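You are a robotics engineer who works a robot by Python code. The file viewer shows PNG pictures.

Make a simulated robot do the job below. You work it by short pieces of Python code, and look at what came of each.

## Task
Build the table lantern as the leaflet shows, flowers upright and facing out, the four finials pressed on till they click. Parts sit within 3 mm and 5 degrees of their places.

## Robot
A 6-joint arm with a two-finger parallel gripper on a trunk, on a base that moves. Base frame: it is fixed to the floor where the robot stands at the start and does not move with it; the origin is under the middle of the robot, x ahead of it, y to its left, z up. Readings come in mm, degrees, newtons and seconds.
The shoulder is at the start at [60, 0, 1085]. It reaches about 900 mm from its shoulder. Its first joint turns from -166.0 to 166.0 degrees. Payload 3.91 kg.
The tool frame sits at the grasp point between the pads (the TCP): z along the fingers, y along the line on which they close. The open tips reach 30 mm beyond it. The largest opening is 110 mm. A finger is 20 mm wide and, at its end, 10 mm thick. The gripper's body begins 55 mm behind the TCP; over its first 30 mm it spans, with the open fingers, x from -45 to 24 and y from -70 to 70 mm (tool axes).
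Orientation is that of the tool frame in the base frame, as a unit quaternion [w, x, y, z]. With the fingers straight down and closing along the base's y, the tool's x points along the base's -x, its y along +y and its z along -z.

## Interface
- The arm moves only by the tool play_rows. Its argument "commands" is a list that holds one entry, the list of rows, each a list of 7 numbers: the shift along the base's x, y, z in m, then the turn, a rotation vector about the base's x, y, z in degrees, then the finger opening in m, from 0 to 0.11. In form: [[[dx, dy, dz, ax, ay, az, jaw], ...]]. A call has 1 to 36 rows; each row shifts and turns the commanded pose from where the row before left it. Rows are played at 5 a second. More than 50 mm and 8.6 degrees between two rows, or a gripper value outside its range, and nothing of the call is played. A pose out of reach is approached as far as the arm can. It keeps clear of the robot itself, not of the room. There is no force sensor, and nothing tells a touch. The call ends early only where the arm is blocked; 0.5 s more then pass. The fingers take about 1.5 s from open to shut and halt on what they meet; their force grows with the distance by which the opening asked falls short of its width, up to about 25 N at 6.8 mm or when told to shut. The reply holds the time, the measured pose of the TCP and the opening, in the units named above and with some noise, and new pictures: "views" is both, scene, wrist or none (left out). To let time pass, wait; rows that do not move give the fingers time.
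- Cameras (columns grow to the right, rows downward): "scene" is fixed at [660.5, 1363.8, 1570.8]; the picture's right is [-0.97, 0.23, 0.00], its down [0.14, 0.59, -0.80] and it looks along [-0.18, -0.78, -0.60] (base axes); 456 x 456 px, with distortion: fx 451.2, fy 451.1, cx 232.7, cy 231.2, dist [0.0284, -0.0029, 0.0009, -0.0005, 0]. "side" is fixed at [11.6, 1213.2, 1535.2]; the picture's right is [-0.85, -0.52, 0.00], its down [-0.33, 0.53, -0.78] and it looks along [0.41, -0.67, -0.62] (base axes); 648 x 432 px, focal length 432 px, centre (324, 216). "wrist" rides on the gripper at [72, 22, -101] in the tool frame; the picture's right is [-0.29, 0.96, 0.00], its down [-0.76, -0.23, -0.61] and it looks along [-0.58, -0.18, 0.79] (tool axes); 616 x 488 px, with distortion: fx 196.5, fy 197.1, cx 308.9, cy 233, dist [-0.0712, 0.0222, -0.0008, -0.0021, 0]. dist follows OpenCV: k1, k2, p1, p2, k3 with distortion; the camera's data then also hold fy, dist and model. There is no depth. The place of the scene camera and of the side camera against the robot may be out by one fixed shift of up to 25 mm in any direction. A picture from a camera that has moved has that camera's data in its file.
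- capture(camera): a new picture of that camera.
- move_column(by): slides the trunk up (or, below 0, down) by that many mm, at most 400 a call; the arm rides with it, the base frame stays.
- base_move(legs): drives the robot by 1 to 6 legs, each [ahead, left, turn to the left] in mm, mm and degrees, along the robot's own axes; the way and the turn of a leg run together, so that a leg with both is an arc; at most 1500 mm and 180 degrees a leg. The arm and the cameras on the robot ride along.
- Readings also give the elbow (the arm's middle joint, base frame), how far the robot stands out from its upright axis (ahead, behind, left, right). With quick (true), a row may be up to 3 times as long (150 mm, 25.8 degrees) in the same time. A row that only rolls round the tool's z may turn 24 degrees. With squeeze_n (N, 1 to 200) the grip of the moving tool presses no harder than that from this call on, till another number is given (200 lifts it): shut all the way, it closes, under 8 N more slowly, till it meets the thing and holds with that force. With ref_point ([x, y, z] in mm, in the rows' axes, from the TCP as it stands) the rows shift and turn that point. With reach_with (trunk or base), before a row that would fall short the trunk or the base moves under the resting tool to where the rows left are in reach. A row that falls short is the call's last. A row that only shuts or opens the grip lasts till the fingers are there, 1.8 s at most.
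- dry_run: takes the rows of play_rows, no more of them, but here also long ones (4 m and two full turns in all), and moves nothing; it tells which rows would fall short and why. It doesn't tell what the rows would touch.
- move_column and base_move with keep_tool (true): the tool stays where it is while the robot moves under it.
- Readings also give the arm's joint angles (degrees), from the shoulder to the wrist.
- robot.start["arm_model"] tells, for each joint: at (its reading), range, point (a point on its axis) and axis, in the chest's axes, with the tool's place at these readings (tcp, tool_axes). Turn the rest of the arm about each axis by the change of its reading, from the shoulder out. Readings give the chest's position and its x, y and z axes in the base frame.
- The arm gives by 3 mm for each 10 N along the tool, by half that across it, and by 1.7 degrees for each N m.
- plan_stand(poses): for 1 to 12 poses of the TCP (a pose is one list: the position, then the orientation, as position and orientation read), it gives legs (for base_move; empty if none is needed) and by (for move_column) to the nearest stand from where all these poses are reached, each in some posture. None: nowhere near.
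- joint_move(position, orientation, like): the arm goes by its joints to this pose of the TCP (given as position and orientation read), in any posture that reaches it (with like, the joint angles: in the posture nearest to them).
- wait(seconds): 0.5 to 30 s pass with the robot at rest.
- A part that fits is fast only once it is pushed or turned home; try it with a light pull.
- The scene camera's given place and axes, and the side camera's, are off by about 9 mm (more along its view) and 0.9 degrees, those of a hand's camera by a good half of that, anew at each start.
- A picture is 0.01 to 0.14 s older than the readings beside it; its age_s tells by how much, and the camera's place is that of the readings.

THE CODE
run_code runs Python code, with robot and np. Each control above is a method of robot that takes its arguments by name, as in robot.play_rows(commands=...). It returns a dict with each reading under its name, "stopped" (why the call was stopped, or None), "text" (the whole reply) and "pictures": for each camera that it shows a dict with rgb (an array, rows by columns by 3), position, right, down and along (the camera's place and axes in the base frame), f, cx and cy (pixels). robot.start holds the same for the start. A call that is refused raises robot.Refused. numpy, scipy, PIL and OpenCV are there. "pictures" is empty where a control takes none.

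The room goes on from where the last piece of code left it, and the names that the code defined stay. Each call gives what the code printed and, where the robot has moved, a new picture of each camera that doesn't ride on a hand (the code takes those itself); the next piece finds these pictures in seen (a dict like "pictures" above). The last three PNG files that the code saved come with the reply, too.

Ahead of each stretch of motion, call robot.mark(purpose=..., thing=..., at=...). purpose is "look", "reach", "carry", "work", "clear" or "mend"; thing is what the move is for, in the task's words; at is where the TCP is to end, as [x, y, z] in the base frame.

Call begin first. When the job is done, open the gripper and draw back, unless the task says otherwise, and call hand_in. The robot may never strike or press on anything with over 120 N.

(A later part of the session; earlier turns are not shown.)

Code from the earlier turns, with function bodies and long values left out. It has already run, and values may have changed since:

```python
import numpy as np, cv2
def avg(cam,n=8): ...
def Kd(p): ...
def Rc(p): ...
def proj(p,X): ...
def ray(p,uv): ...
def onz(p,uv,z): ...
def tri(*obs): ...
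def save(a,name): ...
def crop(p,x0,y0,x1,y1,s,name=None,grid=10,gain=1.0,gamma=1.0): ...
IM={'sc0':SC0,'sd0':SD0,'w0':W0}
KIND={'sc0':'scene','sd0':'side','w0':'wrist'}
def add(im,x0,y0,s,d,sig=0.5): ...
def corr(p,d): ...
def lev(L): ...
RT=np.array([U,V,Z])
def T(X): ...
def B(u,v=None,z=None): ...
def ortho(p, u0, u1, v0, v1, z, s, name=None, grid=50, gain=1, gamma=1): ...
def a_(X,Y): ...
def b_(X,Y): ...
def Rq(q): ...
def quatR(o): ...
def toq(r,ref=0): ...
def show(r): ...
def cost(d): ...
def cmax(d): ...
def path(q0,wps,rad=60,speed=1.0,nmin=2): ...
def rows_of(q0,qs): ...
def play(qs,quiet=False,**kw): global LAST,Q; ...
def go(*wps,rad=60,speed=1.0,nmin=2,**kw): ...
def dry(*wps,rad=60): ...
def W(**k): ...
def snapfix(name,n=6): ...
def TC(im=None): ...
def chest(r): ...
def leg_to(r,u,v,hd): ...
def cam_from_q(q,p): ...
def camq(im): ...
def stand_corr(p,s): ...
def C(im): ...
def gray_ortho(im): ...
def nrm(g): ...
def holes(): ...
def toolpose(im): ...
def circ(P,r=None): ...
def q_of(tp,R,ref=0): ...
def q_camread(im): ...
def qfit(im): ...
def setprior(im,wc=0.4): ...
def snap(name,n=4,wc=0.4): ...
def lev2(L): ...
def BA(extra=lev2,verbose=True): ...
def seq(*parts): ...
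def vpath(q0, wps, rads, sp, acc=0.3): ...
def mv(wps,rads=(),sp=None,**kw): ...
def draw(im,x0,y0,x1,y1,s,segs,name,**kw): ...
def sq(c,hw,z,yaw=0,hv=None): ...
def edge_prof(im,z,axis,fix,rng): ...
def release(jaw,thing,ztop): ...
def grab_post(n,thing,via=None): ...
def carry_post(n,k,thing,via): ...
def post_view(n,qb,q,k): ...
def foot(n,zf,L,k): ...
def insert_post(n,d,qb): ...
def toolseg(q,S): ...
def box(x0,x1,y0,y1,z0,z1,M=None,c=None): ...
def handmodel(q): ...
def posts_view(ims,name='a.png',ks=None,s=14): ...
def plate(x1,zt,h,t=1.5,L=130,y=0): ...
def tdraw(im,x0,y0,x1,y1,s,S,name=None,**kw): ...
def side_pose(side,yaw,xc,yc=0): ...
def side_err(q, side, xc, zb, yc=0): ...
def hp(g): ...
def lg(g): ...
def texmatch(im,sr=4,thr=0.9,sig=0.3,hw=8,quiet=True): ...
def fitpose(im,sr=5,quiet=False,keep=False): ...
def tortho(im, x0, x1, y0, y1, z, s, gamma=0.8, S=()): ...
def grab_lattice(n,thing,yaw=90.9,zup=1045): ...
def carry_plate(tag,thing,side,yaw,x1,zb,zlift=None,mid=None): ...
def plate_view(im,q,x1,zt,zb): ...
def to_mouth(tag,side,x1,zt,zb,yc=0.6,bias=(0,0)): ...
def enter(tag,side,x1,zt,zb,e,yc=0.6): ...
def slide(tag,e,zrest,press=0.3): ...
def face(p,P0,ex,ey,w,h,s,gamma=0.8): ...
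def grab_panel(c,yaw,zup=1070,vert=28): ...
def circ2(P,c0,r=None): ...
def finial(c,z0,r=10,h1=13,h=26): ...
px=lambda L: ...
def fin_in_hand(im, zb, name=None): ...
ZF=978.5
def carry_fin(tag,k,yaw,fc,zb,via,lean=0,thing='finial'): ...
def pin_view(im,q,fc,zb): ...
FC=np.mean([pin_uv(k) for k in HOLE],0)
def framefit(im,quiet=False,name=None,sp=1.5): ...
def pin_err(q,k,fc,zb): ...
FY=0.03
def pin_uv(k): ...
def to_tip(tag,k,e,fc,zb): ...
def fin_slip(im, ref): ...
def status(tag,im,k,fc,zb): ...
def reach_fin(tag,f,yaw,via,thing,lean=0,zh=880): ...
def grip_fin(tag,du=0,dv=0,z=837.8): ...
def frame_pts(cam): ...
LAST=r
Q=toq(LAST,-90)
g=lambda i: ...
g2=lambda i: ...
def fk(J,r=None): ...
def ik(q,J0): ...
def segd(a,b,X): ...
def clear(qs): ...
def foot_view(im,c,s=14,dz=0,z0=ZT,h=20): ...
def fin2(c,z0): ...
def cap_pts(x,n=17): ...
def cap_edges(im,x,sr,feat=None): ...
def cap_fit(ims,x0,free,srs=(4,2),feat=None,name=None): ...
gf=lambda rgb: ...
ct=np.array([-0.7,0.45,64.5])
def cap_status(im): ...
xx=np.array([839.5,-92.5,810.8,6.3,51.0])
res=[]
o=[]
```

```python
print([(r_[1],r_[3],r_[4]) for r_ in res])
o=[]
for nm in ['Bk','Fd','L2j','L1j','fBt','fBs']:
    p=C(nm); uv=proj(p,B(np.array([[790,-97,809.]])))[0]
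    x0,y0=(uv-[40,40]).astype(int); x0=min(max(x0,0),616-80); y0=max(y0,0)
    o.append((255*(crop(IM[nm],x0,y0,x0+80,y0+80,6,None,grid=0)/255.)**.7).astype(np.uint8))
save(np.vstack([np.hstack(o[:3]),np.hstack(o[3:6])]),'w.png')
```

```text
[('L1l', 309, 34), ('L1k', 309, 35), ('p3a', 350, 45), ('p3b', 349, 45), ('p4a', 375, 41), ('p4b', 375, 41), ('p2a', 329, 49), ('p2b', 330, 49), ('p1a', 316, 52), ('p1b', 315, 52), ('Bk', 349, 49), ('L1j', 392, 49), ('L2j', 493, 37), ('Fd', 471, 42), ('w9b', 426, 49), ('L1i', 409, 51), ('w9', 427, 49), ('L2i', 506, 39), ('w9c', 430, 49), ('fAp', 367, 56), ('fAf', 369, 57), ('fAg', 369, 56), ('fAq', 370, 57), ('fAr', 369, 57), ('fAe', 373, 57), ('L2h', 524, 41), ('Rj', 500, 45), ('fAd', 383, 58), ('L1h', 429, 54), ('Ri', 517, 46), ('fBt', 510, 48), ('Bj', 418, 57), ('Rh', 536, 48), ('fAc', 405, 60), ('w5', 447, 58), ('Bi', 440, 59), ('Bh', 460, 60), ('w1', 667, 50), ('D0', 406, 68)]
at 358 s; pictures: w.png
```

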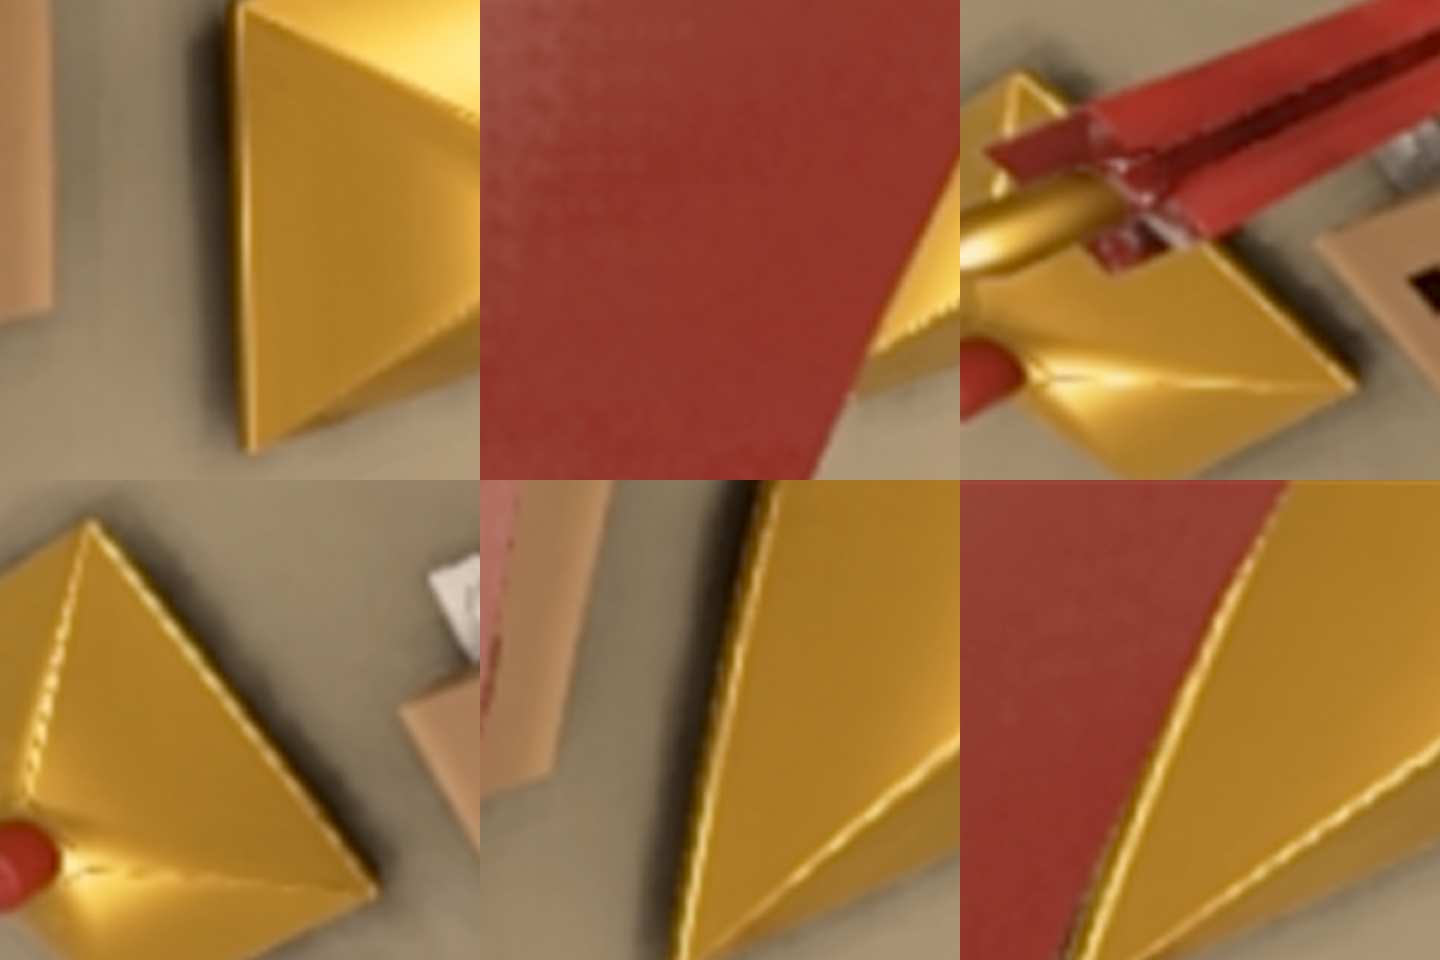

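```python
robot.mark(purpose='clear',thing='roof cap',at=B(Q[0]-60,Q[1]+50,1170).tolist())
play([W(z=1046.5),W(z=1046.5,jaw=50)],quiet=True); print(LAST['finger_gap'])
if LAST['finger_gap']<35: play([W()],quiet=True); print(LAST['finger_gap'])
mv([W(z=1120),W(z=1175,du=-70,dv=50)],[(35,50)],[0.6,0.8])
snap('end',n=10,wc=0); q=framefit('end',sp=2); snapfix('end',n=10)
xc=cap_fit(['end'],[*FC,982.5,0,50.95],[0,1,2,3],feat=gf); print('cap off centre',xc[:2]-FC,'edge above frame',xc[2]-ZF,'yaw',xc[3]-FY)
qb_=fitpose('end'); print('frame fit - base fit',q-qb_)
save(crop(IM['end'],100,60,500,320,3.5,None,grid=0),'a.png')
save(np.hstack([crop(IM[i],125,90,225,205,7,None,grid=0) for i in ('scfB','scend')]),'w.png')
```

```text
49.8
n 9 cmd [ 472.5   -4.7 1175.    -0.1    0.     0.    50. ] err [ 0.36  0.36 -3.   -0.08 -0.11 -0.01] gap 49.8 J [93.6, 22.0, 0.0, 82.9, 0.1, 75.2, -94.2] trunk 5.0 stop None
end n 87 med 0.11 fit [ 475.54   -2.12 1173.21   -0.54    0.03   -0.36] -cmd [ 3.01  2.59 -1.79 -0.44  0.03 -0.36] -prior [2.46 1.85 1.29]
cap [543.34 -53.59 983.33  -0.1   50.95] n [np.int64(59)] med 0.09
cap off centre [ 0.31 -0.38] edge above frame 4.825768866155727 yaw -0.12872873303201354
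end too few 0
frame fit - base fit [0. 0. 0. 0. 0. 0.]
at 362 s; pictures: scene, side, a.png, w.png
```

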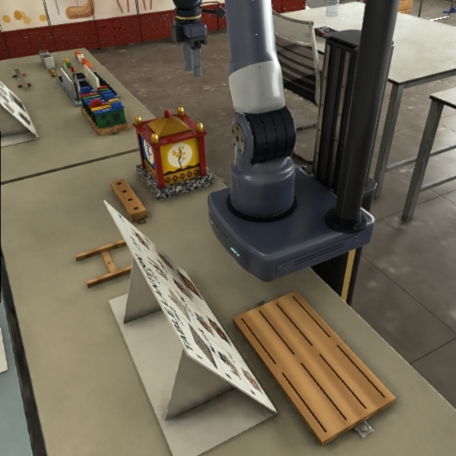

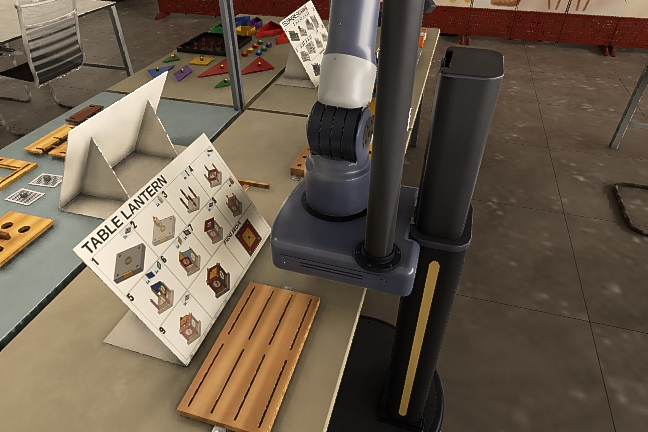

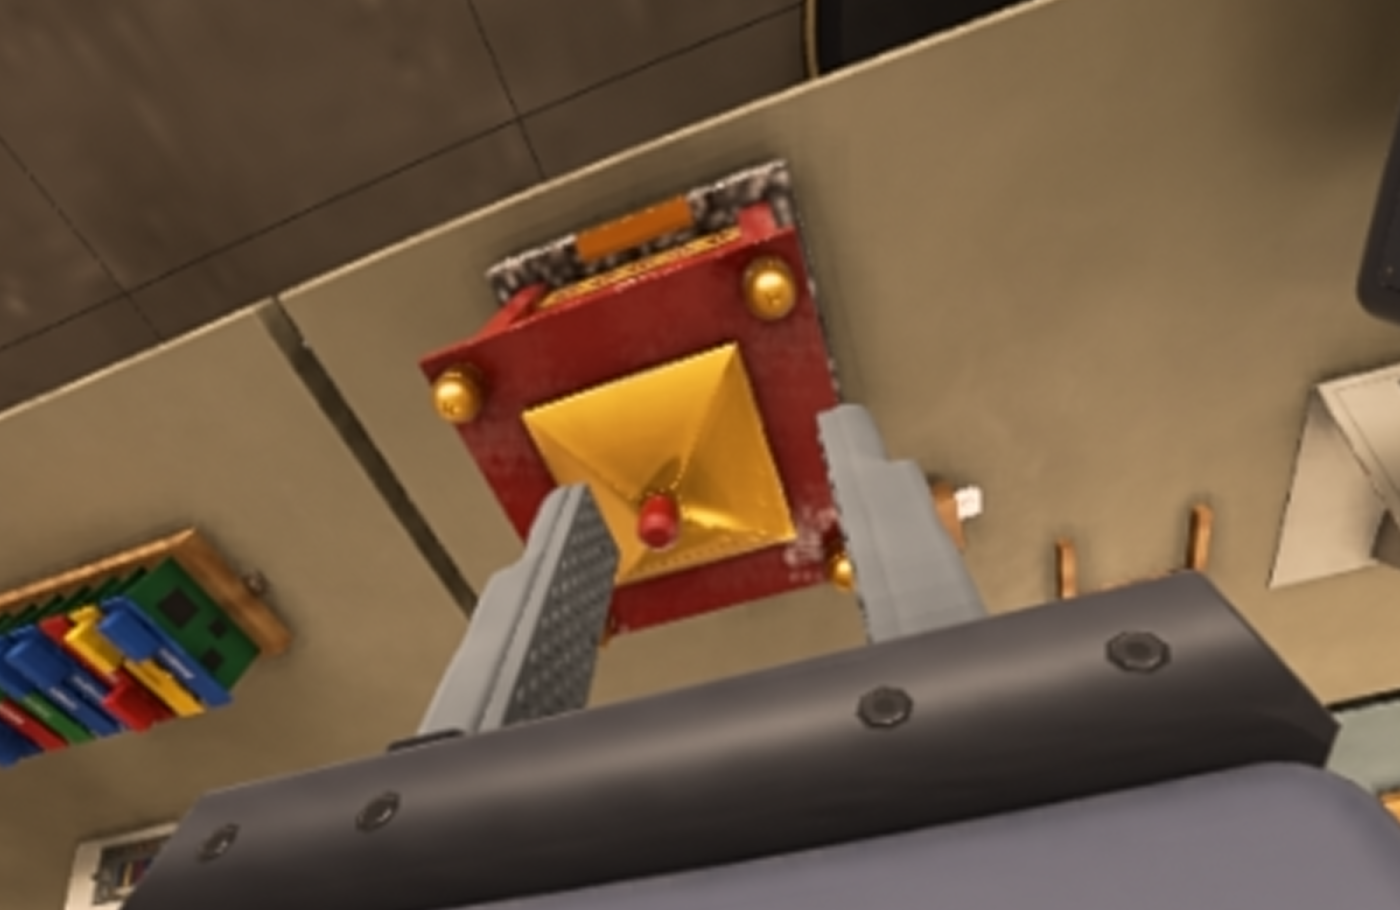

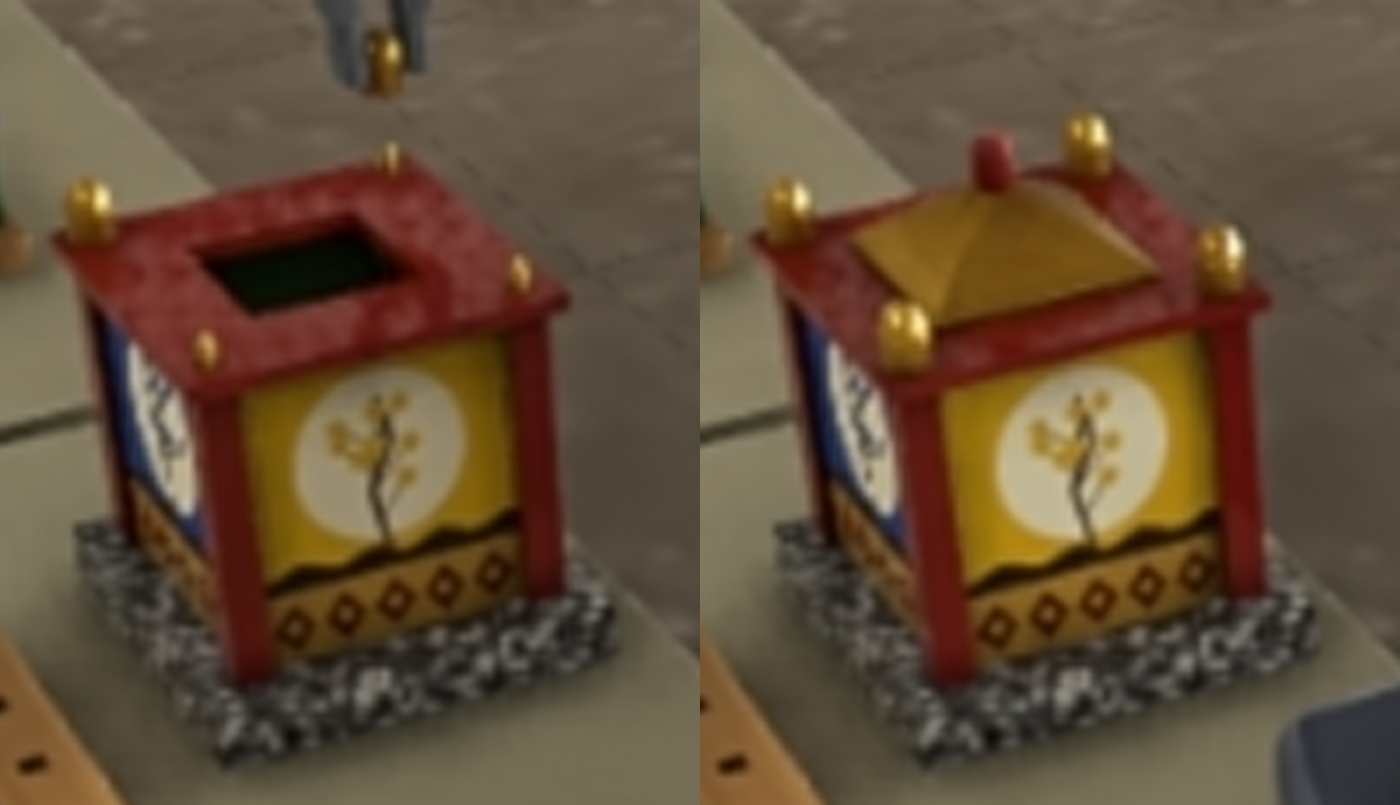

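```python
def shift(a,b,x0,y0,x1,y1):
    f=lambda i,m:cv2.resize(IM[i]['rgb'][y0-m:y1+m,x0-m:x1+m].astype(np.float32),None,fx=10,fy=10,interpolation=cv2.INTER_CUBIC)
    c=cv2.matchTemplate(f(b,2),f(a,0),cv2.TM_CCOEFF_NORMED); iy,ix=np.unravel_index(c.argmax(),c.shape); return round((ix-20)/10,1),round((iy-20)/10,1),round(float(c.max()),2)
for ref in ('scFf','scfB'):
    for nm,bx in dict(base=(160,187,195,198),lattice=(165,172,197,184),yellow=(166,146,193,169),blue=(142,140,153,166),frame_FL=(196,133,210,142),frame_left=(164,139,190,148),frame_BR=(130,125,140,134),leaflet=(130,250,220,380)).items():
        print(ref,nm,shift(ref,'scend',*bx))
S=sum([fin2(pin_uv(k_),ZF)[::2] for k_ in ('FL','FR','BL','BR')],[])+[sq(FC,86,ZF),sq(FC,51,ZF+4)]
save(draw('scend',128,100,215,155,15,S,None,grid=0),'w.png')
```

```text
scFf base (np.float64(0.0), np.float64(0.1), 0.98)
scFf lattice (np.float64(0.2), np.float64(0.0), 0.97)
scFf yellow (np.float64(0.3), np.float64(-0.1), 0.99)
scFf blue (np.float64(-0.1), np.float64(-0.1), 0.99)
scFf frame_FL (np.float64(0.2), np.float64(0.1), 0.96)
scFf frame_left (np.float64(0.1), np.float64(-0.3), 0.95)
scFf frame_BR (np.float64(0.1), np.float64(0.0), 0.95)
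scFf leaflet (np.float64(0.0), np.float64(0.0), 0.95)
scfB base (np.float64(0.0), np.float64(0.0), 0.99)
scfB lattice (np.float64(0.2), np.float64(0.0), 0.98)
scfB yellow (np.float64(0.3), np.float64(-0.1), 0.99)
scfB blue (np.float64(0.0), np.float64(0.0), 0.99)
scfB frame_FL (np.float64(0.0), np.float64(0.1), 0.95)
scfB frame_left (np.float64(0.1), np.float64(-0.4), 0.93)
scfB frame_BR (np.float64(0.0), np.float64(-0.1), 0.99)
scfB leaflet (np.float64(0.0), np.float64(0.0), 0.95)
at 362 s; pictures: w.png
```

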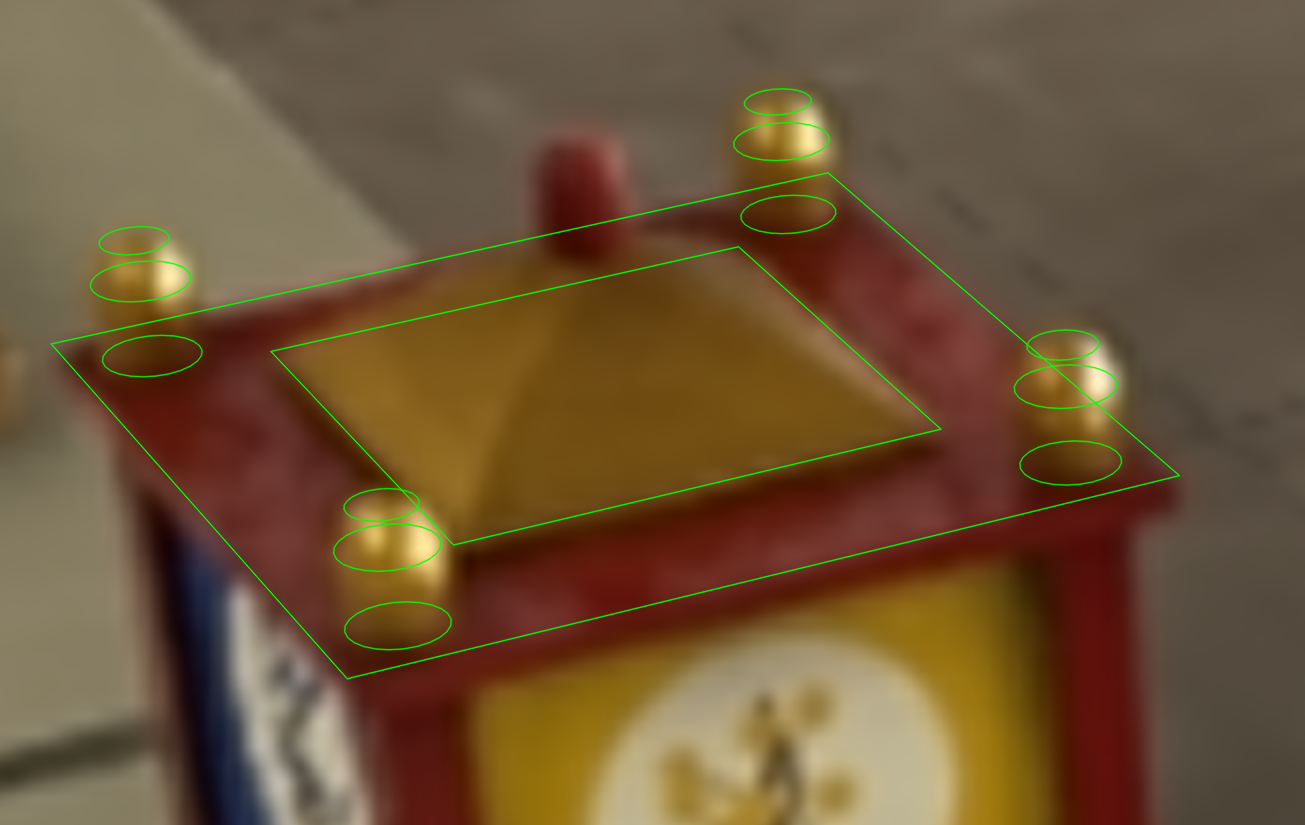

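Request:
hand_in()

```text
Handed in.
```

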